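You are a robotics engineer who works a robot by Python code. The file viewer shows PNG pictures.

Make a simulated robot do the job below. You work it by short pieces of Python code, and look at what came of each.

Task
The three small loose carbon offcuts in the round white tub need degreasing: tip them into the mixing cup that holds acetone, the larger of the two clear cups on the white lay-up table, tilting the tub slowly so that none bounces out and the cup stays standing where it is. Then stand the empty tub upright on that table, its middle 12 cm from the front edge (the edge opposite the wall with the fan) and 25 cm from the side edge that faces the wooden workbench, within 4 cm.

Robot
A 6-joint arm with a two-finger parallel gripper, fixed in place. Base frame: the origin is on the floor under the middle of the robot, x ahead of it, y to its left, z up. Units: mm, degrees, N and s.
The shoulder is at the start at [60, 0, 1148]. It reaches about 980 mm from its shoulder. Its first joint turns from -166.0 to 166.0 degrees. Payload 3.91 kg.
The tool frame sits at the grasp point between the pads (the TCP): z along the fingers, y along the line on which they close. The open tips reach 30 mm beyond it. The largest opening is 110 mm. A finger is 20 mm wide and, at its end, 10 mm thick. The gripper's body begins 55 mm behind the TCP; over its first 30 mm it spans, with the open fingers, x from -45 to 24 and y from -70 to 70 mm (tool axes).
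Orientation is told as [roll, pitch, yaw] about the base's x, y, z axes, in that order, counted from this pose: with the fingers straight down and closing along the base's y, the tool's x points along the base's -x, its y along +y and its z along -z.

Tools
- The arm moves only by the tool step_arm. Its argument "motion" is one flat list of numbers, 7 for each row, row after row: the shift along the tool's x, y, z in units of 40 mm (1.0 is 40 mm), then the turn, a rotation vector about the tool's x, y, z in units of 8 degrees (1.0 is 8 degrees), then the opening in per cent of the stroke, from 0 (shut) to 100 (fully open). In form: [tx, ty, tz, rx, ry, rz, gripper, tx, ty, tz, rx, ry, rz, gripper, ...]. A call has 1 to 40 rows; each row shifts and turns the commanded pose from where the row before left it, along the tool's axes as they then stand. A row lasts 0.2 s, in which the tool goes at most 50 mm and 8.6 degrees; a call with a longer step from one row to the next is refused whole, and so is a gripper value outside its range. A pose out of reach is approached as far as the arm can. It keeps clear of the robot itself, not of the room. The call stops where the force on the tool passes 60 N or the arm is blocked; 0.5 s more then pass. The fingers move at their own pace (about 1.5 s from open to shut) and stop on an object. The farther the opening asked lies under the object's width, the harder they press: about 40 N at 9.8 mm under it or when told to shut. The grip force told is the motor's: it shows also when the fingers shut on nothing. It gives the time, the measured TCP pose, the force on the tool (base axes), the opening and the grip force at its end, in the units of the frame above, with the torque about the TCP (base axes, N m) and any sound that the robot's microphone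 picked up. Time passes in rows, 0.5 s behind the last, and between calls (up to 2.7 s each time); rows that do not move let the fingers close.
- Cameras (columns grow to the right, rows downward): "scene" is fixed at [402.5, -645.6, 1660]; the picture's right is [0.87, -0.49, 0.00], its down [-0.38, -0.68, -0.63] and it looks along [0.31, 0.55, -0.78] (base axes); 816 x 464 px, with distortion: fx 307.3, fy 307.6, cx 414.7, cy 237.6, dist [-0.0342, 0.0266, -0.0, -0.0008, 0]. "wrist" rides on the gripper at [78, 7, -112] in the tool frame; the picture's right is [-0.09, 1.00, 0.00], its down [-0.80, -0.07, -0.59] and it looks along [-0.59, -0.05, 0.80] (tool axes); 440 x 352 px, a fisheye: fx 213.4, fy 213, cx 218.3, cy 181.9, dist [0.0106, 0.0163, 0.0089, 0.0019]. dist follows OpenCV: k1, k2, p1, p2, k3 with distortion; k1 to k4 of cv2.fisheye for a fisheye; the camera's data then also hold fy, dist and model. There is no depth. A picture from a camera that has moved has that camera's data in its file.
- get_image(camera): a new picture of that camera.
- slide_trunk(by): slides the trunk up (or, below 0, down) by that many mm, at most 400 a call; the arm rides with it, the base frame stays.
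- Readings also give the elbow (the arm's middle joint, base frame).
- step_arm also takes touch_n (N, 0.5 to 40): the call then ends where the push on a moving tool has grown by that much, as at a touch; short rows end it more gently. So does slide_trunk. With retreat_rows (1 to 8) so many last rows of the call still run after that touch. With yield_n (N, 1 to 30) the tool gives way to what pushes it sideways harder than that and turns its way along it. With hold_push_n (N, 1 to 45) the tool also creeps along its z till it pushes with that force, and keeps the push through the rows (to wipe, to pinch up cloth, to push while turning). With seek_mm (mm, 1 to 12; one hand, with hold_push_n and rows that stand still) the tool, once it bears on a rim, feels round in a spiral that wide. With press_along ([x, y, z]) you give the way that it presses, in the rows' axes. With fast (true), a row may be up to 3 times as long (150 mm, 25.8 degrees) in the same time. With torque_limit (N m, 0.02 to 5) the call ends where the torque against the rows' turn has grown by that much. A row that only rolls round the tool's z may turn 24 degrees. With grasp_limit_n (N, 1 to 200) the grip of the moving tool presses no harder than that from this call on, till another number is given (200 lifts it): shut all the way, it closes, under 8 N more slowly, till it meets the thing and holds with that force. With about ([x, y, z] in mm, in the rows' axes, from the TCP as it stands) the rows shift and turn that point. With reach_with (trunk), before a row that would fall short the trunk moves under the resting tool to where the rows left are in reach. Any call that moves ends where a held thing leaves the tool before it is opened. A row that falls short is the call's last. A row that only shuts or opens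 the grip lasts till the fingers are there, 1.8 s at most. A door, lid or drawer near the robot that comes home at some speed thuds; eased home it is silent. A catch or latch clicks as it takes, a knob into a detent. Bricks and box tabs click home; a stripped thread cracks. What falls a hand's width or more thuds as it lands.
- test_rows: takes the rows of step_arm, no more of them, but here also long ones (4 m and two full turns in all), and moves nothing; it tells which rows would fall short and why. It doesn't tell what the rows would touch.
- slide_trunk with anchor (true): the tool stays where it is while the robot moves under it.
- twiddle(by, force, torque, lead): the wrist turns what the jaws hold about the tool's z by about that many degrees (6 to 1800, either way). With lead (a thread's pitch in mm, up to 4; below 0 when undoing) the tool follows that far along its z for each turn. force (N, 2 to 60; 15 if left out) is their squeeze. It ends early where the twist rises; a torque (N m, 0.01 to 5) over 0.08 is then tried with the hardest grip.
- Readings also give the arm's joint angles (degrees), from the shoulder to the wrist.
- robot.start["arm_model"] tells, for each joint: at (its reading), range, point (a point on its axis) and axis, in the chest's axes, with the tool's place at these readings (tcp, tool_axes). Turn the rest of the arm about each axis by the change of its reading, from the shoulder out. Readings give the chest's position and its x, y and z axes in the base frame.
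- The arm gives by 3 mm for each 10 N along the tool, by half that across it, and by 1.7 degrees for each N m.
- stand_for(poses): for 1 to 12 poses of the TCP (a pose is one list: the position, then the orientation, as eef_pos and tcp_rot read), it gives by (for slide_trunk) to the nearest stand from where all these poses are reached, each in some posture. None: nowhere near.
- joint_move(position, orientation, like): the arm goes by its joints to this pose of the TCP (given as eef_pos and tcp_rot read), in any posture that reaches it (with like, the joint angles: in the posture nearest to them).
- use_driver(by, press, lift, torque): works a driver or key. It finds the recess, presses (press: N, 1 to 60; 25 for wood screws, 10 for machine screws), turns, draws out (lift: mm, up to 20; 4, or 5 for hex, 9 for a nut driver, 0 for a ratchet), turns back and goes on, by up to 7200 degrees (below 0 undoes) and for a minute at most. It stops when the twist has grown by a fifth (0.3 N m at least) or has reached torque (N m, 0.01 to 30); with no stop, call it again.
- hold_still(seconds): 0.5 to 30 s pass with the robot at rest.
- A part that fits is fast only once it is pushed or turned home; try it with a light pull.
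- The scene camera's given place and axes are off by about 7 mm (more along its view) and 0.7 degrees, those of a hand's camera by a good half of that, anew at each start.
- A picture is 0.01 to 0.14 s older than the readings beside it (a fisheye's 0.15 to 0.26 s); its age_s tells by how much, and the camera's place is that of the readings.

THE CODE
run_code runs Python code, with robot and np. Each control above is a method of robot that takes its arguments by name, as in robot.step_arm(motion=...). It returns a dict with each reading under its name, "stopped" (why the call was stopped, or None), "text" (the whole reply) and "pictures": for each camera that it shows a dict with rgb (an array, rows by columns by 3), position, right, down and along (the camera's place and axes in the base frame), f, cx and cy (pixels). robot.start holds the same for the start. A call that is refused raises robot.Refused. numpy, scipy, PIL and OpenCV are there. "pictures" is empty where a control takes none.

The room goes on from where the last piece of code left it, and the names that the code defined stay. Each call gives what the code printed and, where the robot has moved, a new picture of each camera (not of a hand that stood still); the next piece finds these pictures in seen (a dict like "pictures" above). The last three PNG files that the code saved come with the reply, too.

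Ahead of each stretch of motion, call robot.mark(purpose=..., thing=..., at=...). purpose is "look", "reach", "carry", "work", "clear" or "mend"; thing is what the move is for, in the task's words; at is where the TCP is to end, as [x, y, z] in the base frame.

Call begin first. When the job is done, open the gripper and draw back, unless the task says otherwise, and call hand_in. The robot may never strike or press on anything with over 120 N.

Request:
begin()

```text
The code runs in /workdir/runs/start0.
time: 0.0
eef_pos: [285.5, -275.6, 1344.1]
tcp_rot: [0.0, -0.1, 0.0]
ft_force: [1.0, 0.4, -0.3]
ft_torque: [0.03, 0.01, 0.02]
gripper_width: 110.0
grasp_force: 0.1
joint angles: [50.8, -7.7, 0.0, 103.6, -0.1, 84.1, -50.7]
elbow: [50.1, 10.5, 1548.3]
trunk travel left (down, up): [-573.0, 37.0]
chest position: [-1.2, -0.1, 1148.3]
chest axes: [[1.0, -0.0002, 0.0], [0.0002, 1.0, 0.0], [0.0, 0.0, 1.0]]
at 0 s; pictures: scene, wrist
```

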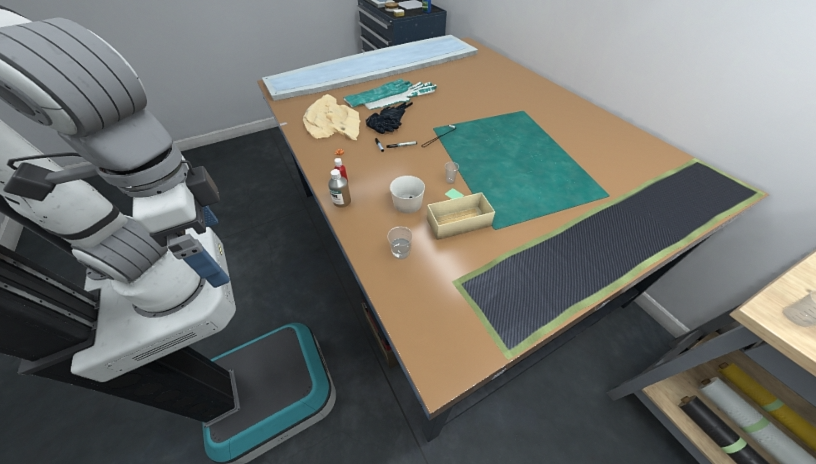

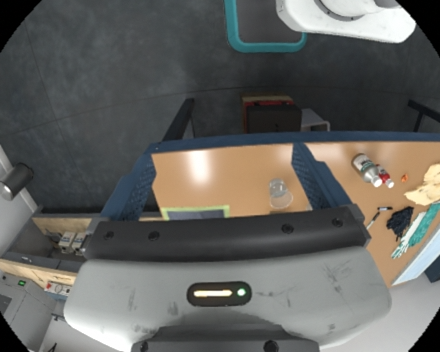

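```python
import cv2, json
from PIL import Image
s=robot.start
for k,v in s.items():
    if k!='pictures': print(k,v)
for c,p in s['pictures'].items():
    print(c,{k:v for k,v in p.items() if k!='rgb'})
sc=s['pictures']['scene']; wr=s['pictures']['wrist']
def crop(p,x0,y0,x1,y1,k,name):
    im=Image.fromarray(np.asarray(p['rgb'] if isinstance(p,dict) else p).astype(np.uint8)).crop((x0,y0,x1,y1)).resize(((x1-x0)*k,(y1-y0)*k),Image.LANCZOS)
    im.save(name)
crop(sc,310,140,510,280,6,'a.png')
crop(sc,0,0,816,464,2,'b.png')
crop(wr,0,0,440,352,3,'c.png')
```

```text
stopped None
text time: 0.0
eef_pos: [285.5, -275.6, 1344.1]
tcp_rot: [0.0, -0.1, 0.0]
ft_force: [1.0, 0.4, -0.3]
ft_torque: [0.03, 0.01, 0.02]
gripper_width: 110.0
grasp_force: 0.1
joint angles: [50.8, -7.7, 0.0, 103.6, -0.1, 84.1, -50.7]
elbow: [50.1, 10.5, 1548.3]
trunk travel left (down, up): [-573.0, 37.0]
chest position: [-1.2, -0.1, 1148.3]
chest axes: [[1.0, -0.0002, 0.0], [0.0002, 1.0, 0.0], [0.0, 0.0, 1.0]]
time 0.0
eef_pos [285.5, -275.6, 1344.1]
tcp_rot [0.0, -0.1, 0.0]
ft_force [1.0, 0.4, -0.3]
ft_torque [0.03, 0.01, 0.02]
gripper_width 110.0
grasp_force 0.1
joint angles [50.8, -7.7, 0.0, 103.6, -0.1, 84.1, -50.7]
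elbow [50.1, 10.5, 1548.3]
trunk travel left (down, up) [-573.0, 37.0]
chest position [-1.2, -0.1, 1148.3]
chest axes [[1.0, -0.0002, 0.0], [0.0002, 1.0, 0.0], [0.0, 0.0, 1.0]]
arm_model {'at': [50.79, -7.74, 0.0, 103.64, -0.05, 84.06, -50.74], 'range': [[-164.0, 164.0], [-84.0, 118.0], [0.0, 0.0], [2.0, 147.0], [-164.0, 164.0], [-115.0, 115.0], [-172.0, 172.0]], 'point': [[60.0, 0.0, -159.8], [60.0, 0.0, 0.2], [49.8, 12.5, 119.1], [49.6, 12.7, 401.6], [126.5, -81.5, 427.0], [284.7, -275.4, 401.2], [284.7, -275.5, 331.2]], 'axis': [[0.0, 0.0, -1.0], [0.7748, 0.6322, 0.0], [0.0, 0.0, 0.0], [0.7748, 0.6322, 0.0], [0.6289, -0.7707, -0.1027], [0.7747, 0.6323, -0.0009], [-0.0003, -0.0012, -1.0]], 'slides': [False, False, False, False, False, False, False], 'tcp': [284.7, -275.7, 196.2], 'tool_axes': [[-1.0, 0.0006, 0.0003], [0.0006, 1.0, -0.0012], [-0.0003, -0.0012, -1.0]]}
scene {'position': array([ 402.5, -645.6, 1660. ]), 'right': array([ 0.8725, -0.4885,  0.    ]), 'down': array([-0.3806, -0.6798, -0.6269]), 'along': array([ 0.3062,  0.547 , -0.7791]), 'f': 307.3, 'cx': 414.7, 'cy': 237.6, 'fy': 307.6, 'dist': array([-0.0342,  0.0266, -0.    , -0.0008,  0.    ]), 'model': 'radial', 'age_s': 0.071}
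wrist {'position': array([ 206.5, -267.6, 1455.7]), 'right': array([ 0.0891,  0.9961, -0.0015]), 'down': array([ 0.8008, -0.0708,  0.5947]), 'along': array([ 0.5923, -0.0542, -0.8039]), 'f': 213.4, 'cx': 218.3, 'cy': 181.9, 'fy': 213.0, 'dist': array([0.0106, 0.0163, 0.0089, 0.0019]), 'model': 'fisheye', 'age_s': 0.187}
at 0 s; pictures: a.png, b.png, c.png
```

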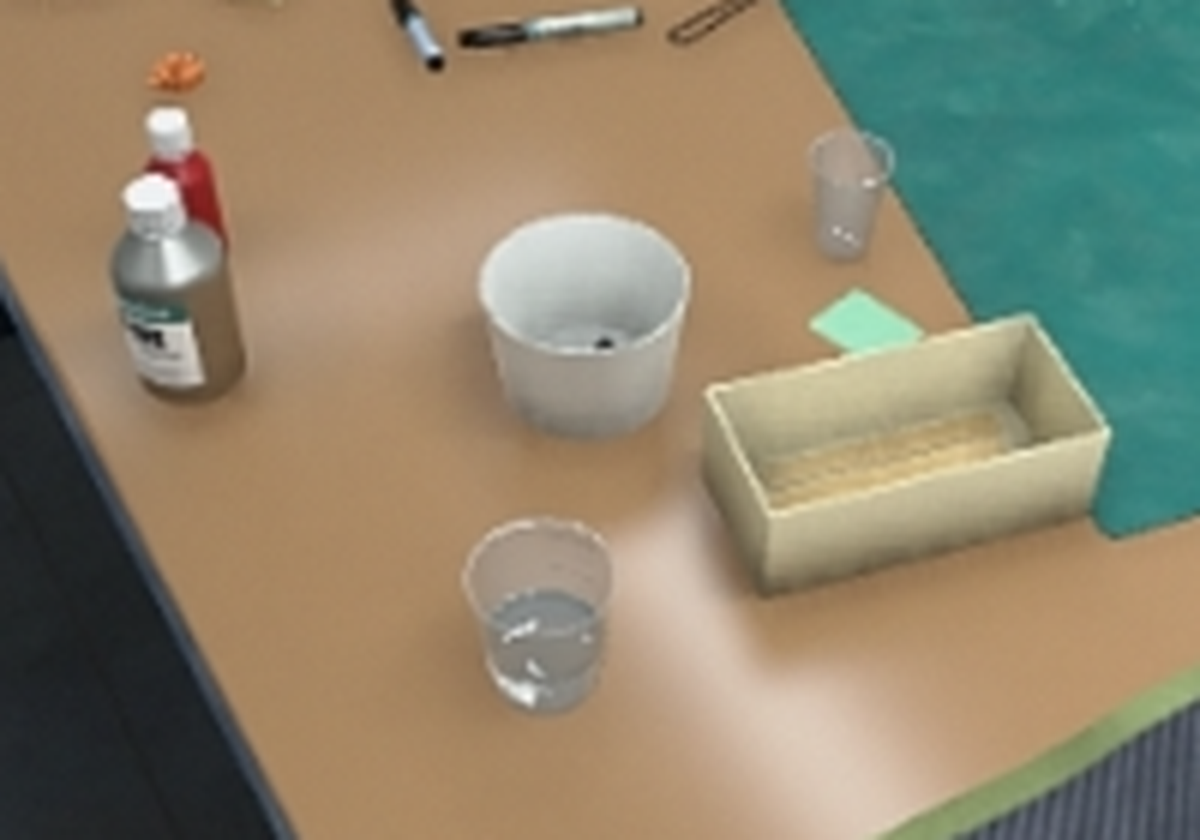

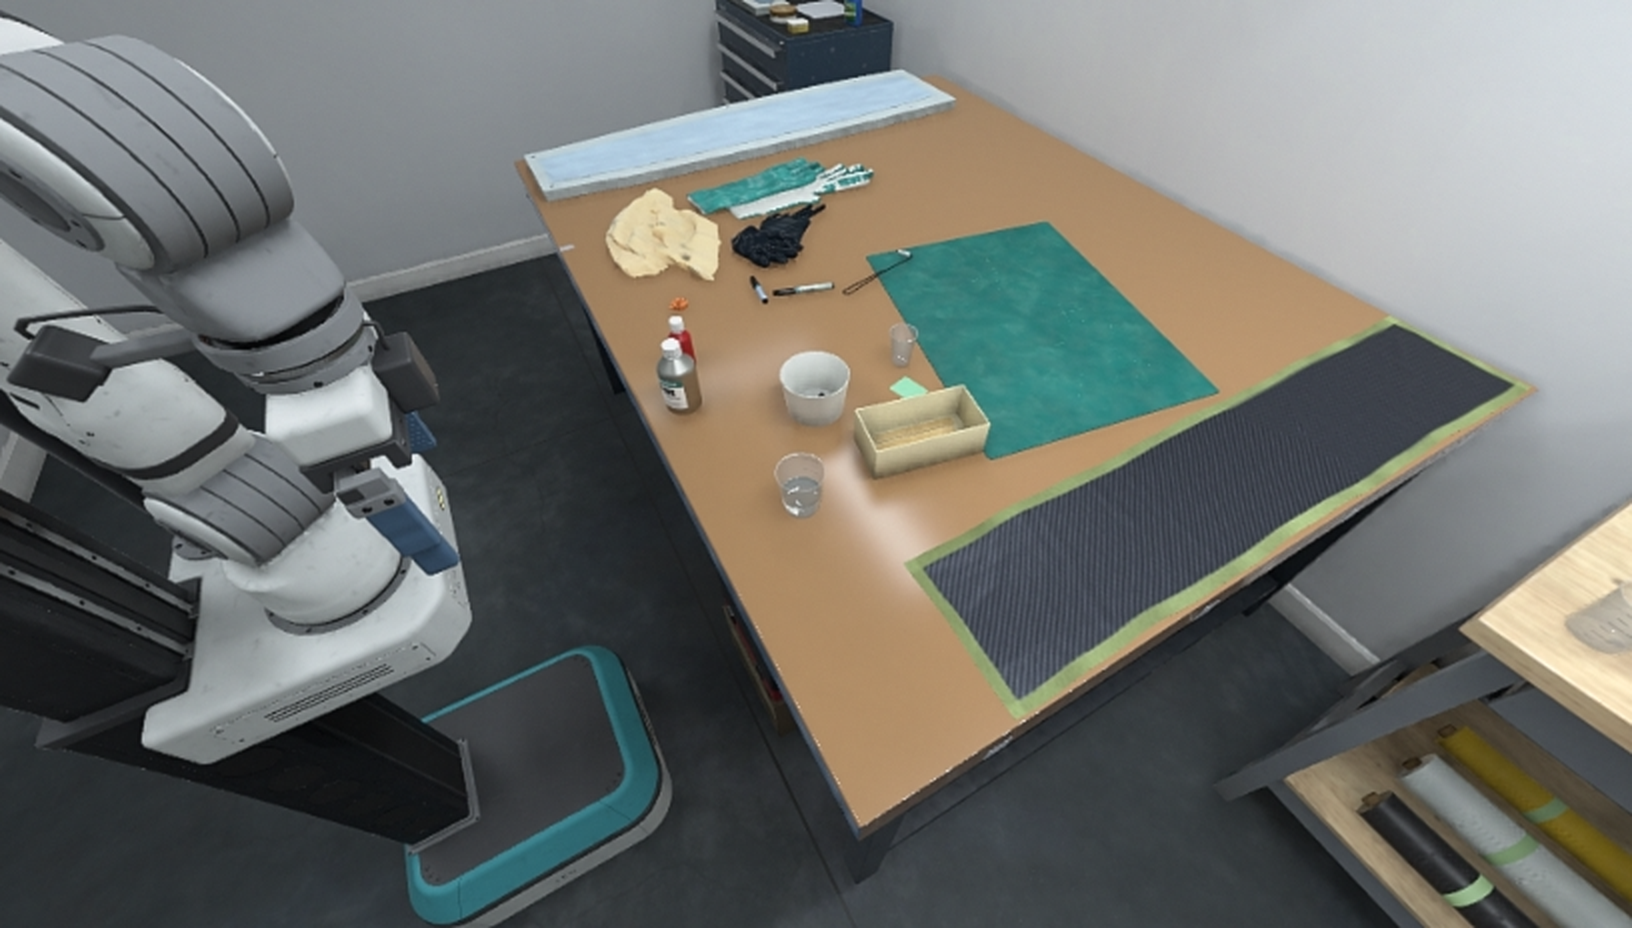

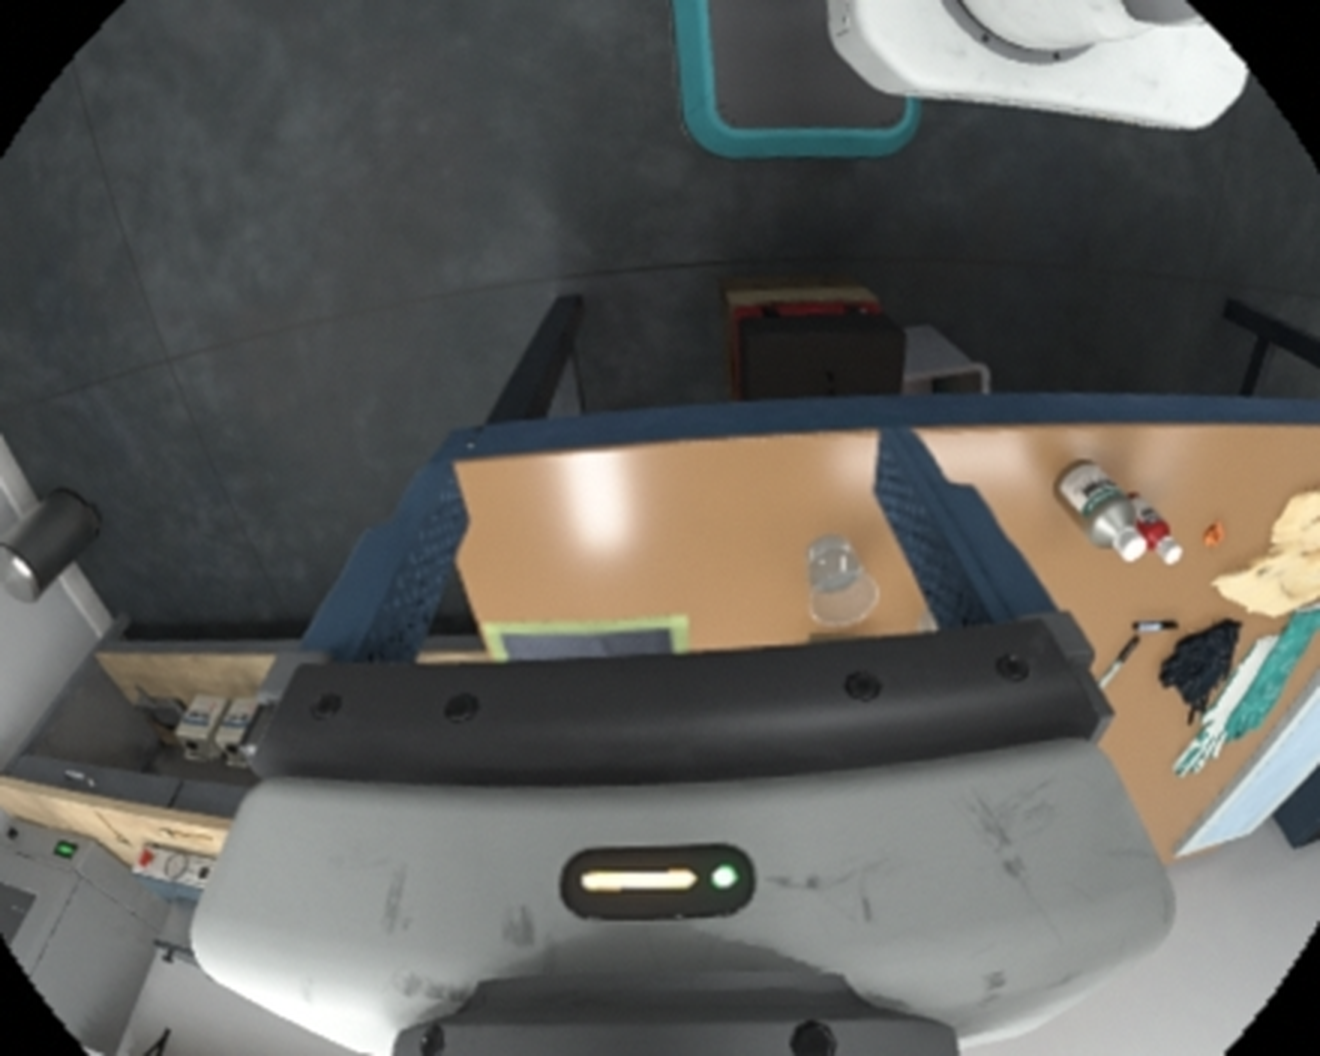

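```python
from scipy.spatial.transform import Rotation as Rot
from scipy.optimize import least_squares
def Kd(p):
    return np.array([[p['f'],0,p['cx']],[0,p['fy'],p['cy']],[0,0,1.]]),np.array(p['dist'],float)
def Rc(p): return np.array([p['right'],p['down'],p['along']],float)
def ray(p,u,v):
    K,d=Kd(p); pt=np.array([[[u,v]]],float)
    n=(cv2.fisheye.undistortPoints(pt,K,d) if p['model']=='fisheye' else cv2.undistortPoints(pt,K,d))[0,0]
    r=Rc(p).T@np.array([n[0],n[1],1.]); return r/np.linalg.norm(r)
def proj(p,X):
    X=np.atleast_2d(np.array(X,float)); K,d=Kd(p)
    c=(X-p['position'])@Rc(p).T
    if p['model']=='fisheye':
        r=np.hypot(c[:,0],c[:,1]); th=np.arctan2(r,c[:,2])
        td=th*(1+d[0]*th**2+d[1]*th**4+d[2]*th**6+d[3]*th**8)
        return np.c_[K[0,0]*td*c[:,0]/r+K[0,2],K[1,1]*td*c[:,1]/r+K[1,2]]
    return cv2.projectPoints(c,np.zeros(3),np.zeros(3),K,d)[0][:,0]
def onz(p,u,v,z):
    r=ray(p,u,v); return p['position']+r*(z-p['position'][2])/r[2]
def tri(obs):
    A=np.zeros((3,3));b=np.zeros(3)
    for p,u,v in obs:
        r=ray(p,u,v);M=np.eye(3)-np.outer(r,r);A+=M;b+=M@p['position']
    X=np.linalg.solve(A,b)
    return X,[np.round(proj(p,X)[0]-[u,v],1) for p,u,v in obs]
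def avg(cam,n=8):
    ps=[robot.get_image(camera=cam)['pictures'][cam] for i in range(n)]
    p=dict(ps[-1]); p['rgb']=np.mean([q['rgb'].astype(float) for q in ps],0).round().astype(np.uint8); return p
sc=avg('scene',6); wr=avg('wrist',6)
def gcrop(p,x0,y0,x1,y1,k,name,pts=None,gain=1,step=10):
    a=np.asarray(p['rgb'])[y0:y1,x0:x1]
    a=np.array(Image.fromarray(a).resize(((x1-x0)*k,(y1-y0)*k),Image.BICUBIC))
    if gain!=1:
        m=a.mean((0,1)); a=np.clip((a-m)*gain+m,0,255).astype(np.uint8)
    a=np.ascontiguousarray(a)
    for x in range((x0//step+1)*step,x1,step):
        X=int((x-x0+.5)*k); cv2.line(a,(X,0),(X,8),(255,255,0),1); cv2.putText(a,str(x),(X-12,20),0,.4,(255,255,0),1)
    for y in range((y0//step+1)*step,y1,step):
        Y=int((y-y0+.5)*k); cv2.line(a,(0,Y),(8,Y),(255,255,0),1); cv2.putText(a,str(y),(10,Y+4),0,.4,(255,255,0),1)
    if pts is not None:
        for u,v in pts:
            if abs(u)<5000 and abs(v)<5000: cv2.circle(a,(int((u-x0+.5)*k),int((v-y0+.5)*k)),1,(255,0,0),-1)
    Image.fromarray(a).save(name)
gcrop(sc,320,130,420,220,10,'a.png')
gcrop(wr,340,140,440,240,10,'b.png')
gcrop(wr,250,160,320,225,14,'c.png',gain=1.5)
```

```text
at 0 s; pictures: a.png, b.png, c.png
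```

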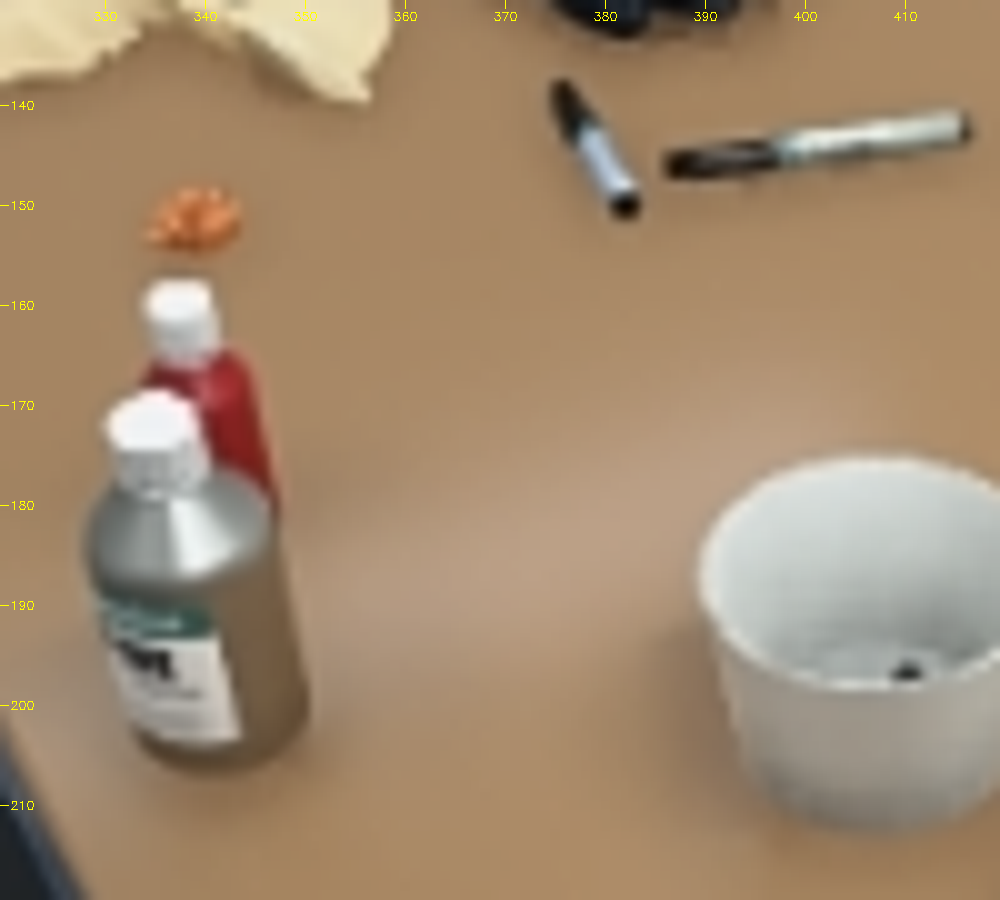

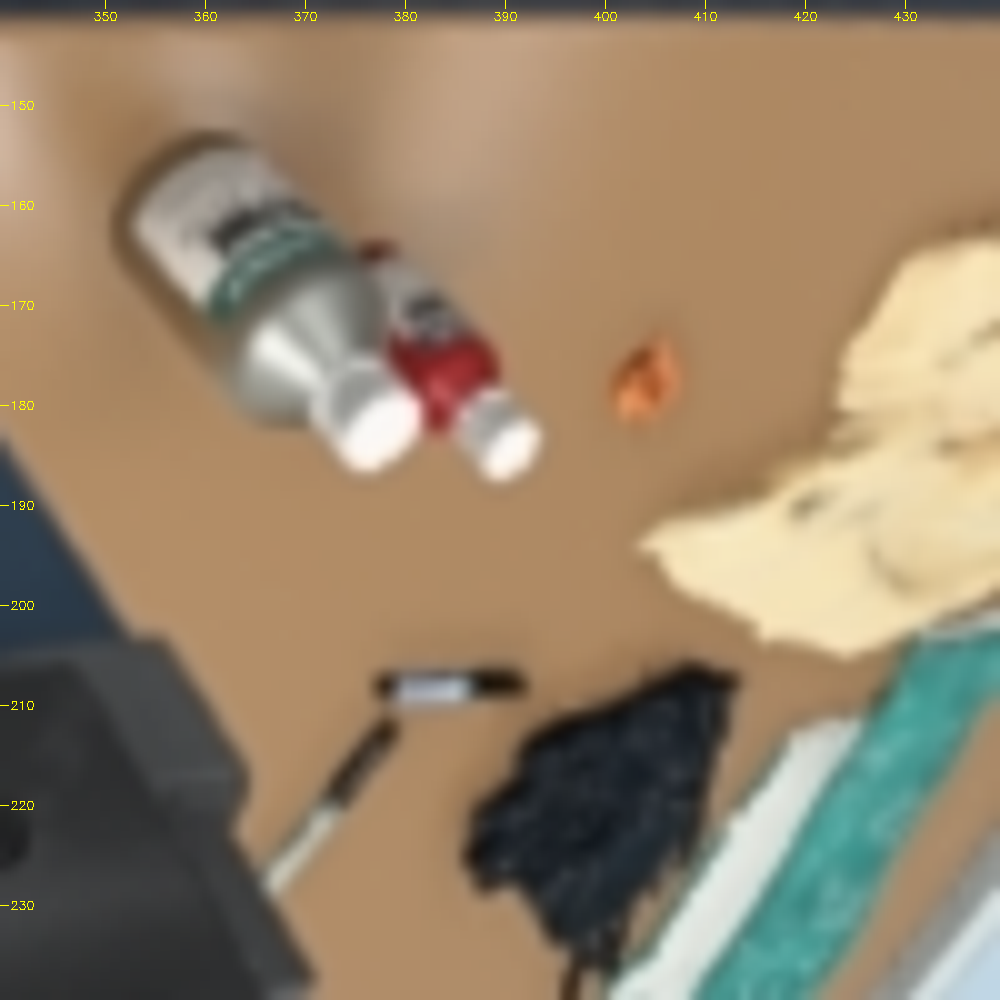

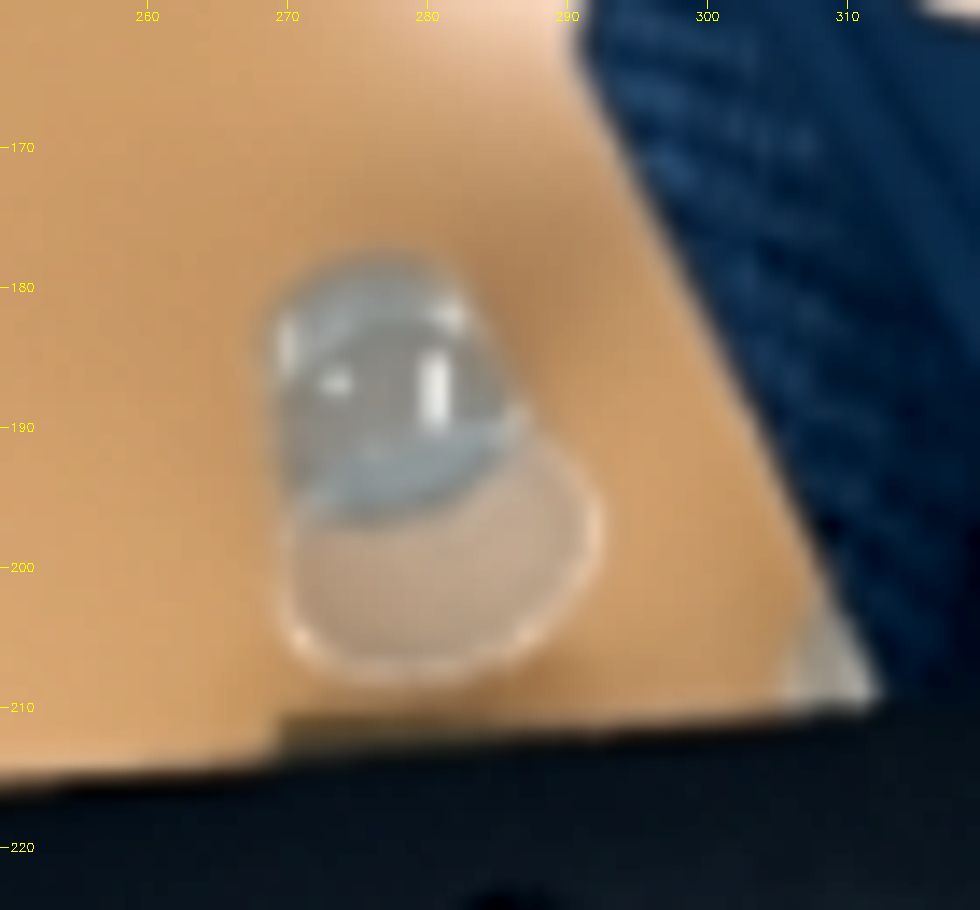

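```python
gcrop(sc,375,165,475,295,9,'a.png',gain=1.3)
gcrop(wr,135,130,255,230,9,'b.png')
gcrop(sc,400,330,540,450,8,'c.png')
```

```text
at 0 s; pictures: a.png, b.png, c.png
```

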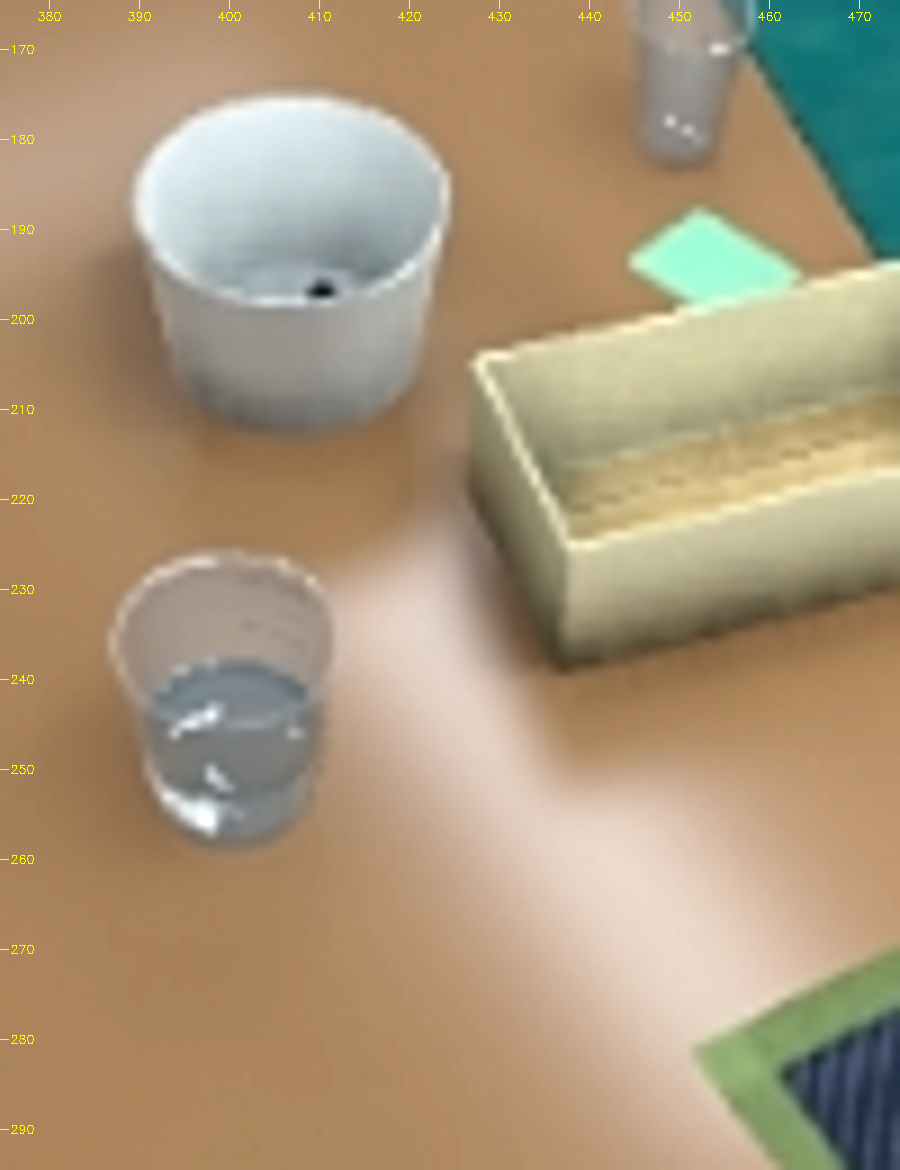

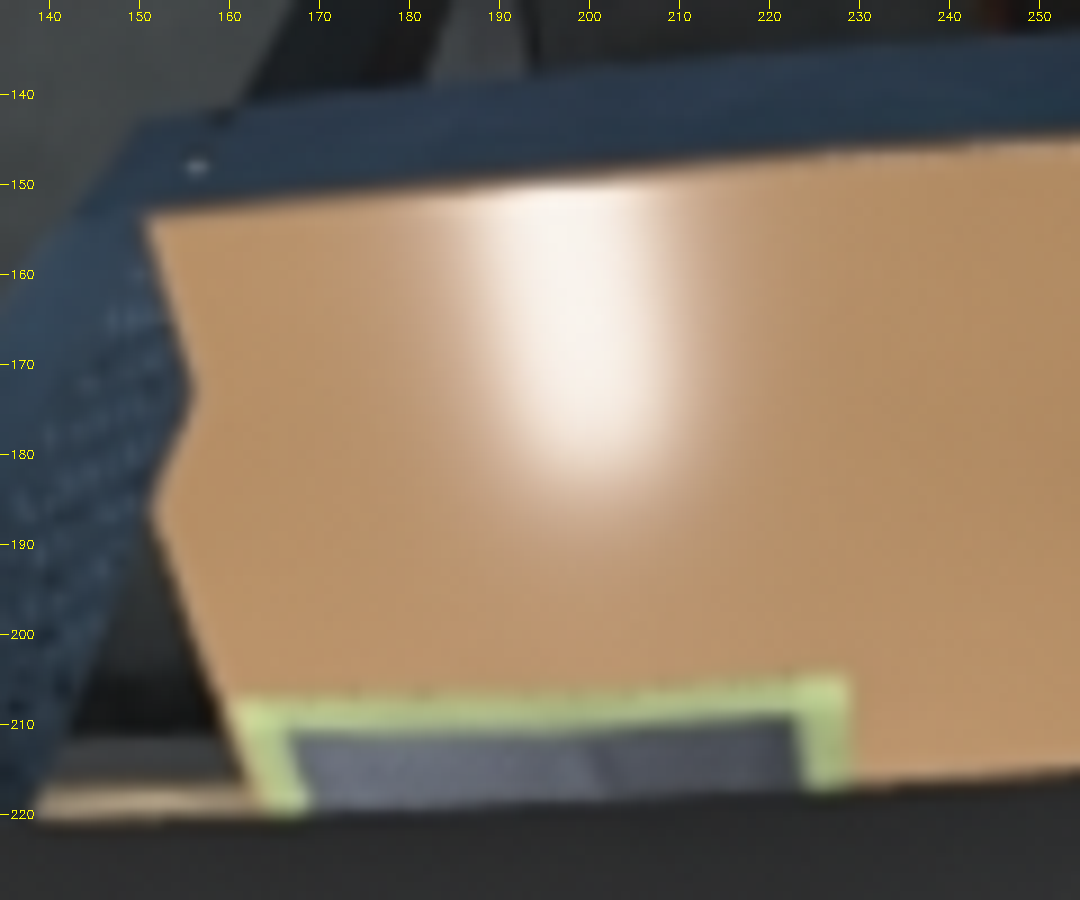

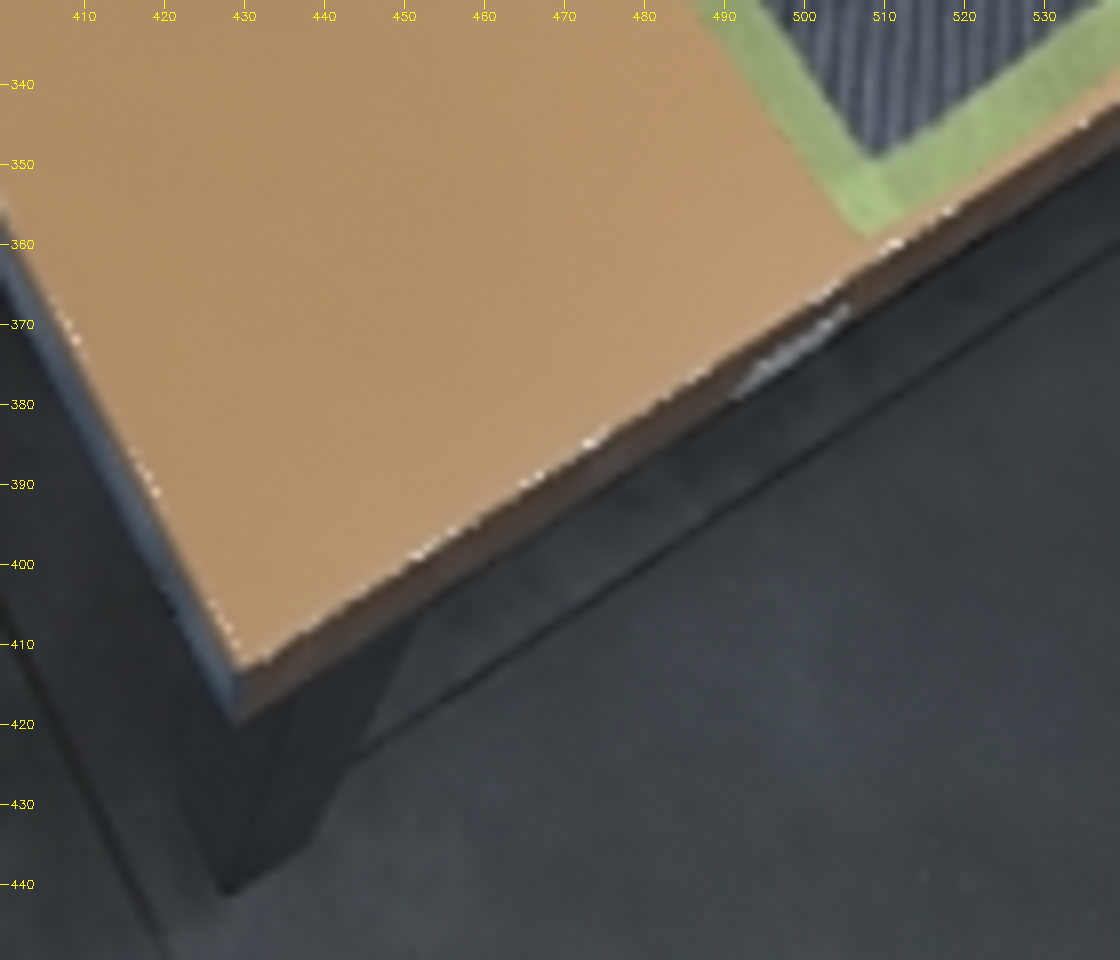

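```python
L={'tapeO1':((451.3,281),(228.8,204.3)),'tapeI1':((460.7,283.7),(222.6,209)),
'tapeO2':((507.8,359.8),(160.2,207.2)),'tapeI2':((508.6,349.8),(166.2,210.8)),
'orange':((339,151.5),(404,177.7)),'cap1':((334.8,171.8),(377,182.5)),'cap2':((337.3,159.7),(390,184)),
'rag':((356.5,139.7),(403.3,194)),'pen1':((382.1,150),(377.7,208.1)),'pen2':((386,146),(378.8,212)),
'cuprim':((399.3,235.5),(281,198.8))}
for k,(a,b) in L.items():
    X,e=tri([(sc,*a),(wr,*b)]);print(k,X.round(1),e)
for z in (850,875,900):
    print(z,[onz(sc,u,v,z).round() for u,v in [(429.7,413.5),(400,354),(328,220),(257,82),(768,194),(540,342)]])
print(onz(sc,428,441.5,0), onz(wr,187,98,0))
```

```text
tapeO1 [ 732.1 -282.6  874.1] [array([ 0.5, -2.8]), array([-1.6, -1.7])]
tapeI1 [ 748.6 -306.6  880. ] [array([ 0.5, -2.8]), array([-1.5, -1.6])]
tapeO2 [ 730.9 -544.5  871.1] [array([ 0.7, -3. ]), array([-1.3, -1.4])]
tapeI2 [ 749.4 -525.3  872. ] [array([ 0.7, -3.3]), array([-1.5, -1.6])]
orange [655.2 453.8 899.7] [array([-0.6, -2.3]), array([-1.8, -1.2])]
cap1 [ 564.3  177.9 1022.3] [array([-0.4, -2.4]), array([-1.9, -1.5])]
cap2 [602.1 275.2 992.4] [array([-0.4, -2.2]), array([-1.7, -1.3])]
rag [754.8 510.2 892.2] [array([-0.7, -2.5]), array([-1.9, -1.3])]
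pen1 [818.3 380.1 895.7] [array([-0.4, -2.3]), array([-1.6, -1.2])]
pen2 [845.4 399.3 895.4] [array([-0.5, -2.4]), array([-1.7, -1.3])]
cuprim [ 647.9 -115.6  959.2] [array([ 0.3, -2.8]), array([-1.8, -1.8])]
850 [array([ 495., -553.,  850.]), array([ 498., -397.,  850.]), array([491., 144., 850.]), array([ 489., 1380.,  850.]), array([2003., -550.,  850.]), array([ 839., -553.,  850.])]
875 [array([ 492., -556.,  875.]), array([ 495., -405.,  875.]), array([488., 119., 875.]), array([ 486., 1317.,  875.]), array([1954., -553.,  875.]), array([ 825., -556.,  875.])]
900 [array([ 489., -559.,  900.]), array([ 492., -412.,  900.]), array([486.,  95., 900.]), array([ 483., 1255.,  900.]), array([1904., -556.,  900.]), array([ 812., -559.,  900.])]
[ 526.84677903 -548.32278134    0.        ] [ 544.01213332 -516.04870777    0.        ]
at 0 s; pictures: none, as the robot has not moved
```

```python
def circ(c,r,n=60):
    t=np.linspace(0,2*np.pi,n,endpoint=False); return np.c_[c[0]+r*np.cos(t),c[1]+r*np.sin(t),np.full(n,c[2])]
def bb(p,c,r):
    q=proj(p,circ(c,r,360)); return np.array([q[:,0].min(),q[:,0].max(),q[:,1].min(),q[:,1].max()])
for zt in (860,880,900):
    def f(x):
        a=bb(sc,[x[0],x[1],zt+x[2]],x[3])-[389.4,424.6,175,198.5]
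        b=bb(sc,[x[0],x[1],zt],x[4])[[0,1,3]]-[393.2,421.8,212.6]
        return np.r_[a,b]
    r=least_squares(f,[760,50,80,55,50]);print('tub',zt,r.x.round(1),r.fun.round(1))
    def f(x):
        a=bb(sc,[x[0],x[1],zt+x[2]],x[3])-[386.7,411.8,225.8,245.3]
        b=bb(sc,[x[0],x[1],zt],x[4])[[0,1,3]]-[391,409.5,259]
        return np.r_[a,b]
    r2=least_squares(f,[650,-110,80,35,30]);print('cup',zt,r2.x.round(1),r2.fun.round(1))
    if zt==880:
        x=r.x;y=r2.x
        pts=np.r_[proj(sc,circ([x[0],x[1],zt+x[2]],x[3])),proj(sc,circ([x[0],x[1],zt],x[4])),proj(sc,circ([y[0],y[1],zt+y[2]],y[3])),proj(sc,circ([y[0],y[1],zt],y[4]))]
gcrop(sc,375,165,440,265,10,'a.png',pts)
print('box',onz(sc,437.5,239,880),onz(sc,427,218,880),[onz(sc,u,v,945).round() for u,v in[(438,225),(427.5,204.5),(481,192.5),(494.5,211.5)]])
print('small cup',onz(sc,450,179.5,880),'bottle',onz(sc,341,200,880))
```

```text
tub 860 [775.4  75.1  77.3  61.2  52.7] [ 0.1 -0.  -0.1  0.1 -0.  -0.   0. ]
cup 860 [ 648.5 -110.9   81.9   37.9   29.8] [-0.  0.  0. -0. -0. -0.  0.]
tub 880 [766.1  57.1  75.4  59.7  51.3] [ 0.1 -0.  -0.1  0.1 -0.  -0.   0. ]
cup 880 [ 642.3 -124.3   79.9   36.9   29.1] [-0.  0.  0. -0. -0. -0.  0.]
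tub 900 [756.8  39.   73.5  58.1  50. ] [ 0.1 -0.  -0.1  0.1 -0.  -0.   0. ]
cup 900 [ 636.2 -137.7   77.8   36.    28.3] [-0.  0.  0. -0. -0. -0.  0.]
box [ 770.80304268 -139.22095076  880.        ] [788.09028827 -43.28372001 880.        ] [array([ 771., -135.,  945.]), array([788., -43., 945.]), array([976., -82., 945.]), array([ 960., -175.,  945.])]
small cup [967.77837128  85.88741257 880.        ] bottle [561.54089493 184.71024491 880.        ]
at 0 s; pictures: a.png
```

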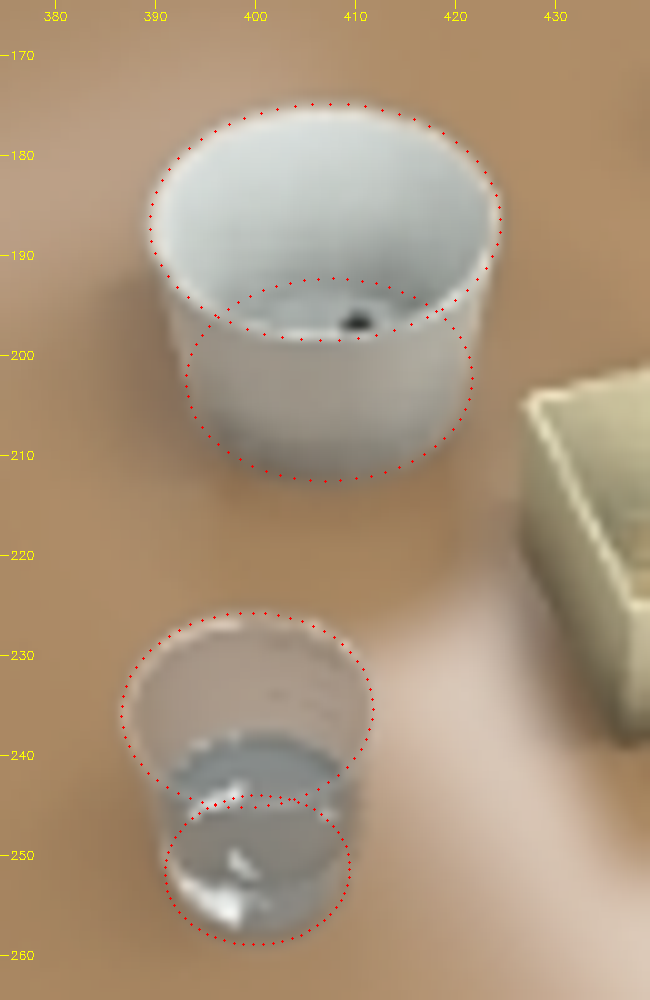

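```python
R0=np.diag([-1.,1,-1])
def Rof(rpy): return Rot.from_euler('xyz',rpy,degrees=True).as_matrix()@R0
def rpyof(R): return Rot.from_matrix(R@R0.T).as_euler('xyz',degrees=True)
P=np.array(s['eef_pos']);R=Rof(s['tcp_rot'])
T=[(0,0,z) for z in range(-205,31,5)]+[(78,7,-112)]+[(x,0,-112) for x in range(-100,101,10)]+[(x,y,z) for x in(-45,24) for y in range(-70,71,10) for z in(-55,-85)]+[(0,y,z) for y in(-55,55) for z in range(-50,31,10)]
pts=proj(sc,P+np.array(T)@R.T)
print(proj(sc,wr['position']))
gcrop(sc,0,0,260,310,4,'a.png',pts,step=20)
```

```text
[[ 55.14865898 182.71369811]]
at 0 s; pictures: a.png
```

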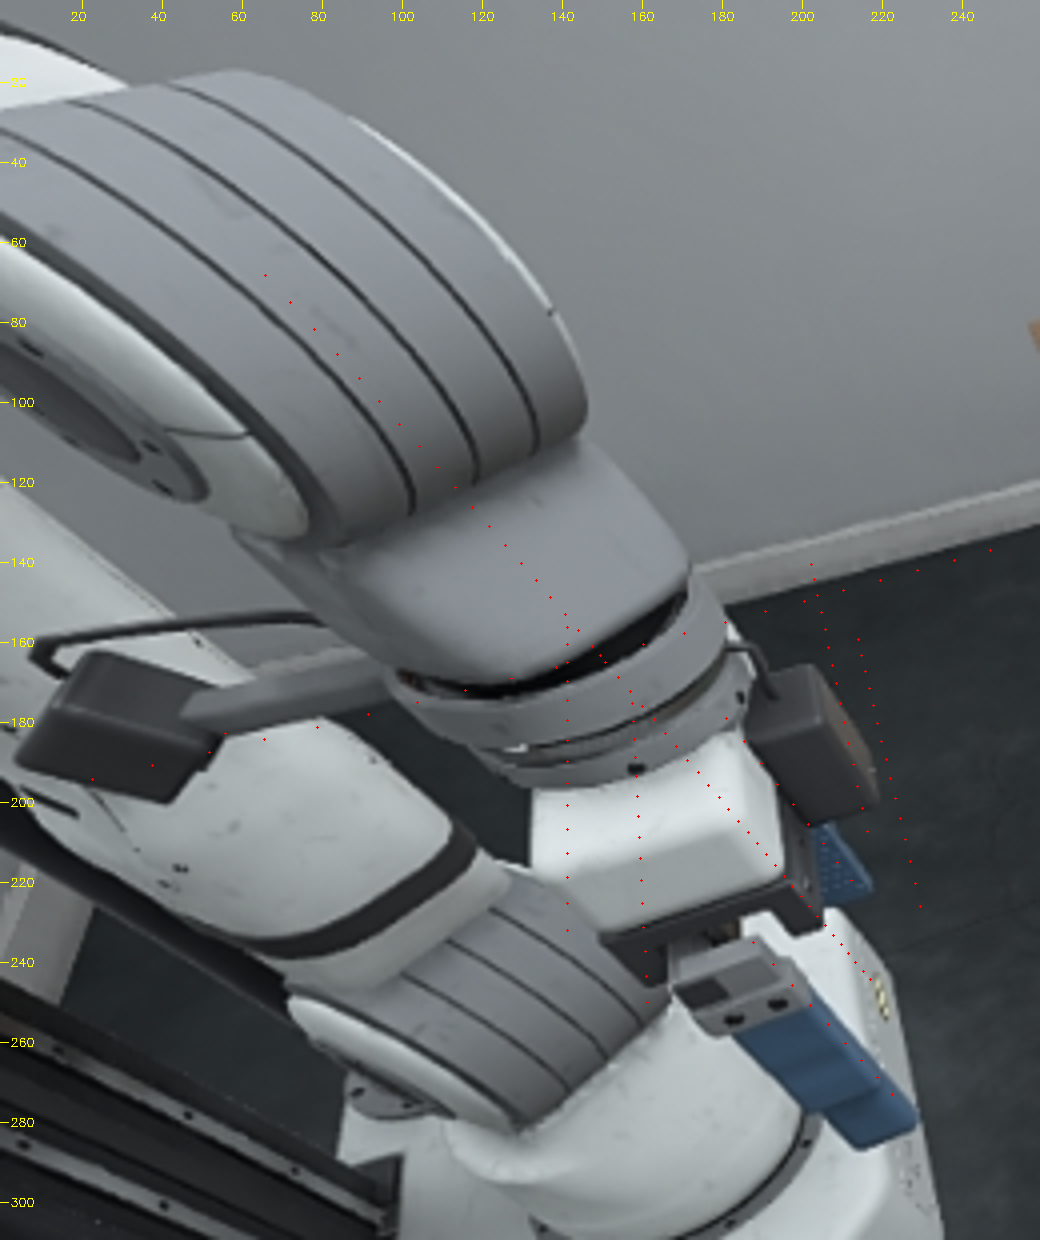

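```python
from scipy.spatial.transform import Slerp
UP=np.array([0,0,1.]); rad=np.radians
am=s['arm_model']; chest=np.array(s['chest position'])
def fk(q):
    Rm=np.eye(3);t=np.zeros(3);pts=[]
    for i in range(7):
        p=np.array(am['point'][i]);pts.append(Rm@p+t+chest)
        Ri=Rot.from_rotvec(np.array(am['axis'][i])*rad(q[i]-am['at'][i])).as_matrix()
        t=t+Rm@(p-Ri@p);Rm=Rm@Ri
    return Rm@np.array(am['tcp'])+t+chest,Rm@np.array(am['tool_axes']).T,pts
def ik(P,R,q0):
    def f(q):
        p,r,_=fk(q);return np.r_[p-P,300*Rot.from_matrix(r@R.T).as_rotvec(),q[2]]
    r=least_squares(f,q0);return r.x,np.abs(r.fun).max()
def rows(P,R,path):
    out=[]
    for p,r,g in path:
        out+=list(R.T@(p-P)/40)+list(Rot.from_matrix(R.T@r).as_rotvec(degrees=True)/8)+[g];P,R=p,r
    return [float(x) for x in out]
def pose(r): return np.array(r['eef_pos'],float),Rof(r['tcp_rot'])
def slerp(Ra,Rb,u): return Ra@Rot.from_rotvec(Rot.from_matrix(Ra.T@Rb).as_rotvec()*u).as_matrix()
def sm(u): u=np.clip(u,0,1);return u*u*(3-2*u)
def bez(C,u):
    C=[np.array(c,float) for c in C]
    while len(C)>1: C=[a*(1-u)+b*u for a,b in zip(C,C[1:])]
    return C[0]
def grasp(c,rw,psi,al,tau=6.4,back=2,toff=5):
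    n=np.array([np.cos(rad(psi)),np.sin(rad(psi)),0]);t=np.cross(UP,n)
    g=np.cos(rad(tau))*UP+np.sin(rad(tau))*n
    z=-np.cos(rad(al))*g+np.sin(rad(al))*t;x=np.cos(rad(al))*t+np.sin(rad(al))*g
    return np.array(c)+rw*n-toff*t-back*z,np.c_[x,np.cross(z,x),z]
zt=880; tubc=np.array([766,57,zt+75.]); cupc=np.array([642,-124,zt+80.])
Pg,Rg=grasp(tubc,58.5,145,27);print(Pg,rpyof(Rg))
q,e=ik(Pg,Rg,am['at']);print(q.round(),e)
d=np.array([0,-1.,0]);ax=np.cross(UP,d);lip=tubc+59.5*d
cam=np.array([(x,y,z) for x in(70,112) for y in(-20,34) for z in(-95,-145)])
body=np.array([(x,y,z) for x in(-45,24) for y in(-70,70) for z in(-55,-100)])
for th in (0,45,90,110,125,135,140):
    Rt=Rot.from_rotvec(ax*rad(th)).as_matrix();Lp=cupc-15*d+UP*(10+max(0,85-th))
    P=Lp+Rt@(Pg-lip);R=Rt@Rg;q,e=ik(P,R,q);pts=fk(q)[2]
    print(th,P.round(),q.round(),round(e,1),'wrist',pts[5].round(),'elb',pts[3].round(),'cam',(P+cam@R.T)[:,2].min().round(),'body',(P+body@R.T)[:,2].min().round())
def wcam(P,R):
    P0,Rs=pose(s);p=dict(wr);M=R@Rs.T
    p['position']=P+M@(wr['position']-P0)
    for k in('right','down','along'):p[k]=M@wr[k]
    return p
P0,Rs=pose(s);Ppre=Pg-70*Rg[:,2]
C=[P0,Pg-230*Rg[:,2]+[-60,-60,0],Ppre]
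for u in (.4,.5,.6,.7,.8,1):
    P=bez(C,u);R=slerp(Rs,Rg,min(1,u/.7));w=wcam(P,R)
    print(u,P.round(),bb(w,cupc,37).round(),bb(w,tubc,60).round(),ik(P,R,am['at'])[0].round())
```

```text
[721.30556848  95.50769094 956.7709074 ] [-7.17516644 26.8182094  51.74930651]
[-15.  65.   0.  53. -22.  80. -31.] 2.2737367544323206e-13
0 [ 597.  -11. 1057.] [ -8.  37.  -0.  93. -26.  67. -32.] 0.0 wrist [ 634.   77. 1238.] elb [ 328.   36. 1445.] cam 1169.0 body 1077.0
45 [ 597.  -41. 1081.] [ 11.  35.   0.  90.  18.  70. -76.] 0.0 wrist [ 634. -107. 1271.] elb [ 316.  -48. 1454.] cam 1143.0 body 1105.0
90 [ 597. -111. 1068.] [  27.   52.    0.   78.   46.   99. -104.] 0.0 wrist [ 634. -292. 1156.] elb [ 360. -153. 1366.] cam 1019.0 body 1035.0
110 [ 597. -144. 1061.] [  31.   62.    0.   70.   55.  115. -107.] 0.0 wrist [ 634. -345. 1082.] elb [ 377. -191. 1302.] cam 968.0 body 1007.0
125 [ 597. -167. 1049.] [  32.   70.   -0.   64.   64.  126. -107.] 0.0 wrist [ 634. -366. 1017.] elb [ 387. -209. 1247.] cam 923.0 body 976.0
135 [ 597. -180. 1038.] [  33.   76.   -0.   59.   71.  134. -105.] 0.0 wrist [ 634. -370.  972.] elb [ 393. -215. 1209.] cam 890.0 body 952.0
140 [ 597. -185. 1032.] [  33.   79.   -0.   57.   75.  137. -103.] 0.0 wrist [ 634. -369.  949.] elb [ 395. -216. 1189.] cam 875.0 body 941.0
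0.4 [ 557.  -15. 1204.] [148. 184. 122. 160.] [195. 250. 206. 251.] [ -4.  21.   0.  92. -13.  78. -23.]
0.5 [ 606.   30. 1171.] [134. 172.  85. 128.] [171. 233. 188. 244.] [ -9.  30.  -0.  83. -16.  80. -24.]
0.6 [ 647.   65. 1139.] [131. 172.  48.  92.] [151. 220. 164. 233.] [-13.  40.  -0.  73. -18.  84. -28.]
0.7 [ 680.   93. 1108.] [139. 185.  15.  57.] [137. 214. 137. 218.] [-15.  48.   0.  63. -21.  87. -34.]
0.8 [ 706.  112. 1077.] [136. 184. -13.  29.] [130. 215. 112. 204.] [-16.  55.   0.  54. -21.  89. -33.]
1 [ 734.  126. 1019.] [125. 182. -59. -14.] [111. 219.  76. 194.] [-17.  66.  -0.  43. -21.  90. -33.]
at 0 s; pictures: none, as the robot has not moved
```

```python
def dirv(a): return np.array([np.cos(rad(a)),np.sin(rad(a)),0])
for al,phi in ((27,125),(27,140),(20,145),(0,180)):
  Pg,Rg=grasp(tubc,58.5,140,al)
  for az in (235,215,200):
    for dz in (0,-150):
      q=np.array([20,50,0,80,40,90,-100.]);o=''
      for th in (90,120,135):
        d=dirv(az);ax=np.cross(UP,d);lip=tubc+59.5*dirv(140+phi)
        Rt=Rot.from_rotvec(ax*rad(th)).as_matrix()@Rot.from_euler('z',az-140-phi,degrees=True).as_matrix();Lp=cupc-15*d+UP*12
        P=Lp+Rt@(Pg-lip);R=Rt@Rg;q,e=ik(P-UP*dz,R,q);pts=fk(q)[2]
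        if th>90:o+=f" | {th} q{q.round()[4:]} w{(pts[5]+UP*dz).round()} cam{(P+cam@R.T)[:,2].min():.0f}"
      print(al,phi,az,dz,o)
```

```text
27 125 235 0  | 120 q[  82.   98. -121.] w[ 500. -313. 1041.] cam941 | 135 q[  86.  112. -127.] w[ 494. -321.  974.] cam892
27 125 235 -150  | 120 q[  85.  100. -106.] w[ 500. -313. 1041.] cam941 | 135 q[  91.  112. -114.] w[ 494. -321.  974.] cam892
27 125 215 0  | 120 q[ 102.   91. -131.] w[ 443. -253. 1041.] cam941 | 135 q[ 103.  107. -139.] w[ 436. -259.  974.] cam892
27 125 215 -150  | 120 q[ 102.   87. -114.] w[ 443. -253. 1041.] cam941 | 135 q[ 107.  103. -125.] w[ 436. -259.  974.] cam892
27 125 200 0  | 120 q[ 121.   89. -139.] w[ 417. -197. 1041.] cam941 | 135 q[ 120.  108. -148.] w[ 408. -201.  974.] cam892
27 125 200 -150  | 120 q[ 119.   79. -122.] w[ 417. -197. 1041.] cam941 | 135 q[ 123.   99. -133.] w[ 408. -201.  974.] cam892
27 140 235 0  | 120 q[  79.  105. -104.] w[ 527. -331. 1039.] cam956 | 135 q[  83.  117. -110.] w[ 522. -339.  972.] cam904
27 140 235 -150  | 120 q[ 83. 107. -90.] w[ 527. -331. 1039.] cam956 | 135 q[ 89. 118. -98.] w[ 522. -339.  972.] cam904
27 140 215 0  | 120 q[  96.   95. -114.] w[ 463. -280. 1039.] cam956 | 135 q[  97.  110. -123.] w[ 456. -285.  972.] cam904
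27 140 215 -150  | 120 q[ 97.  94. -98.] w[ 463. -280. 1039.] cam956 | 135 q[ 102.  108. -109.] w[ 456. -285.  972.] cam904
27 140 200 0  | 120 q[ 113.   92. -122.] w[ 429. -228. 1039.] cam956 | 135 q[ 112.  109. -133.] w[ 421. -231.  972.] cam904
27 140 200 -150  | 120 q[ 112.   85. -106.] w[ 429. -228. 1039.] cam956 | 135 q[ 116.  103. -118.] w[ 421. -231.  972.] cam904
20 145 235 0  | 120 q[  84.  108. -100.] w[ 519. -327. 1021.] cam951 | 135 q[  88.  121. -105.] w[ 517. -331.  955.] cam902
20 145 235 -150  | 120 q[ 89. 108. -86.] w[ 519. -327. 1021.] cam951 | 135 q[ 95. 121. -93.] w[ 517. -331.  955.] cam902
20 145 215 0  | 120 q[ 101.  100. -112.] w[ 457. -273. 1021.] cam951 | 135 q[ 102.  116. -119.] w[ 454. -275.  955.] cam902
20 145 215 -150  | 120 q[103.  97. -96.] w[ 457. -273. 1021.] cam951 | 135 q[ 107.  112. -106.] w[ 454. -275.  955.] cam902
20 145 200 0  | 120 q[ 118.   99. -120.] w[ 425. -220. 1021.] cam951 | 135 q[ 116.  116. -129.] w[ 421. -221.  955.] cam902
20 145 200 -150  | 120 q[ 119.   90. -104.] w[ 425. -220. 1021.] cam951 | 135 q[ 121.  109. -115.] w[ 421. -221.  955.] cam902
0 180 235 0  | 120 q[100. 111. -64.] w[ 512. -318.  991.] cam997 | 135 q[106. 126. -64.] w[ 514. -315.  926.] cam948
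0 180 235 -150  | 120 q[105. 109. -51.] w[ 512. -318.  991.] cam997 | 135 q[112. 122. -53.] w[ 514. -315.  926.] cam948
0 180 215 0  | 120 q[116. 108. -77.] w[ 453. -262.  991.] cam997 | 135 q[118. 125. -79.] w[ 456. -260.  926.] cam948
0 180 215 -150  | 120 q[120. 101. -63.] w[ 453. -262.  991.] cam997 | 135 q[124. 119. -68.] w[ 456. -260.  926.] cam948
0 180 200 0  | 120 q[132. 110. -85.] w[ 424. -209.  991.] cam997 | 135 q[132. 127. -88.] w[ 427. -207.  926.] cam948
0 180 200 -150  | 120 q[135.  98. -73.] w[ 424. -209.  991.] cam997 | 135 q[138. 118. -77.] w[ 427. -207.  926.] cam948
at 0 s; pictures: none, as the robot has not moved
```

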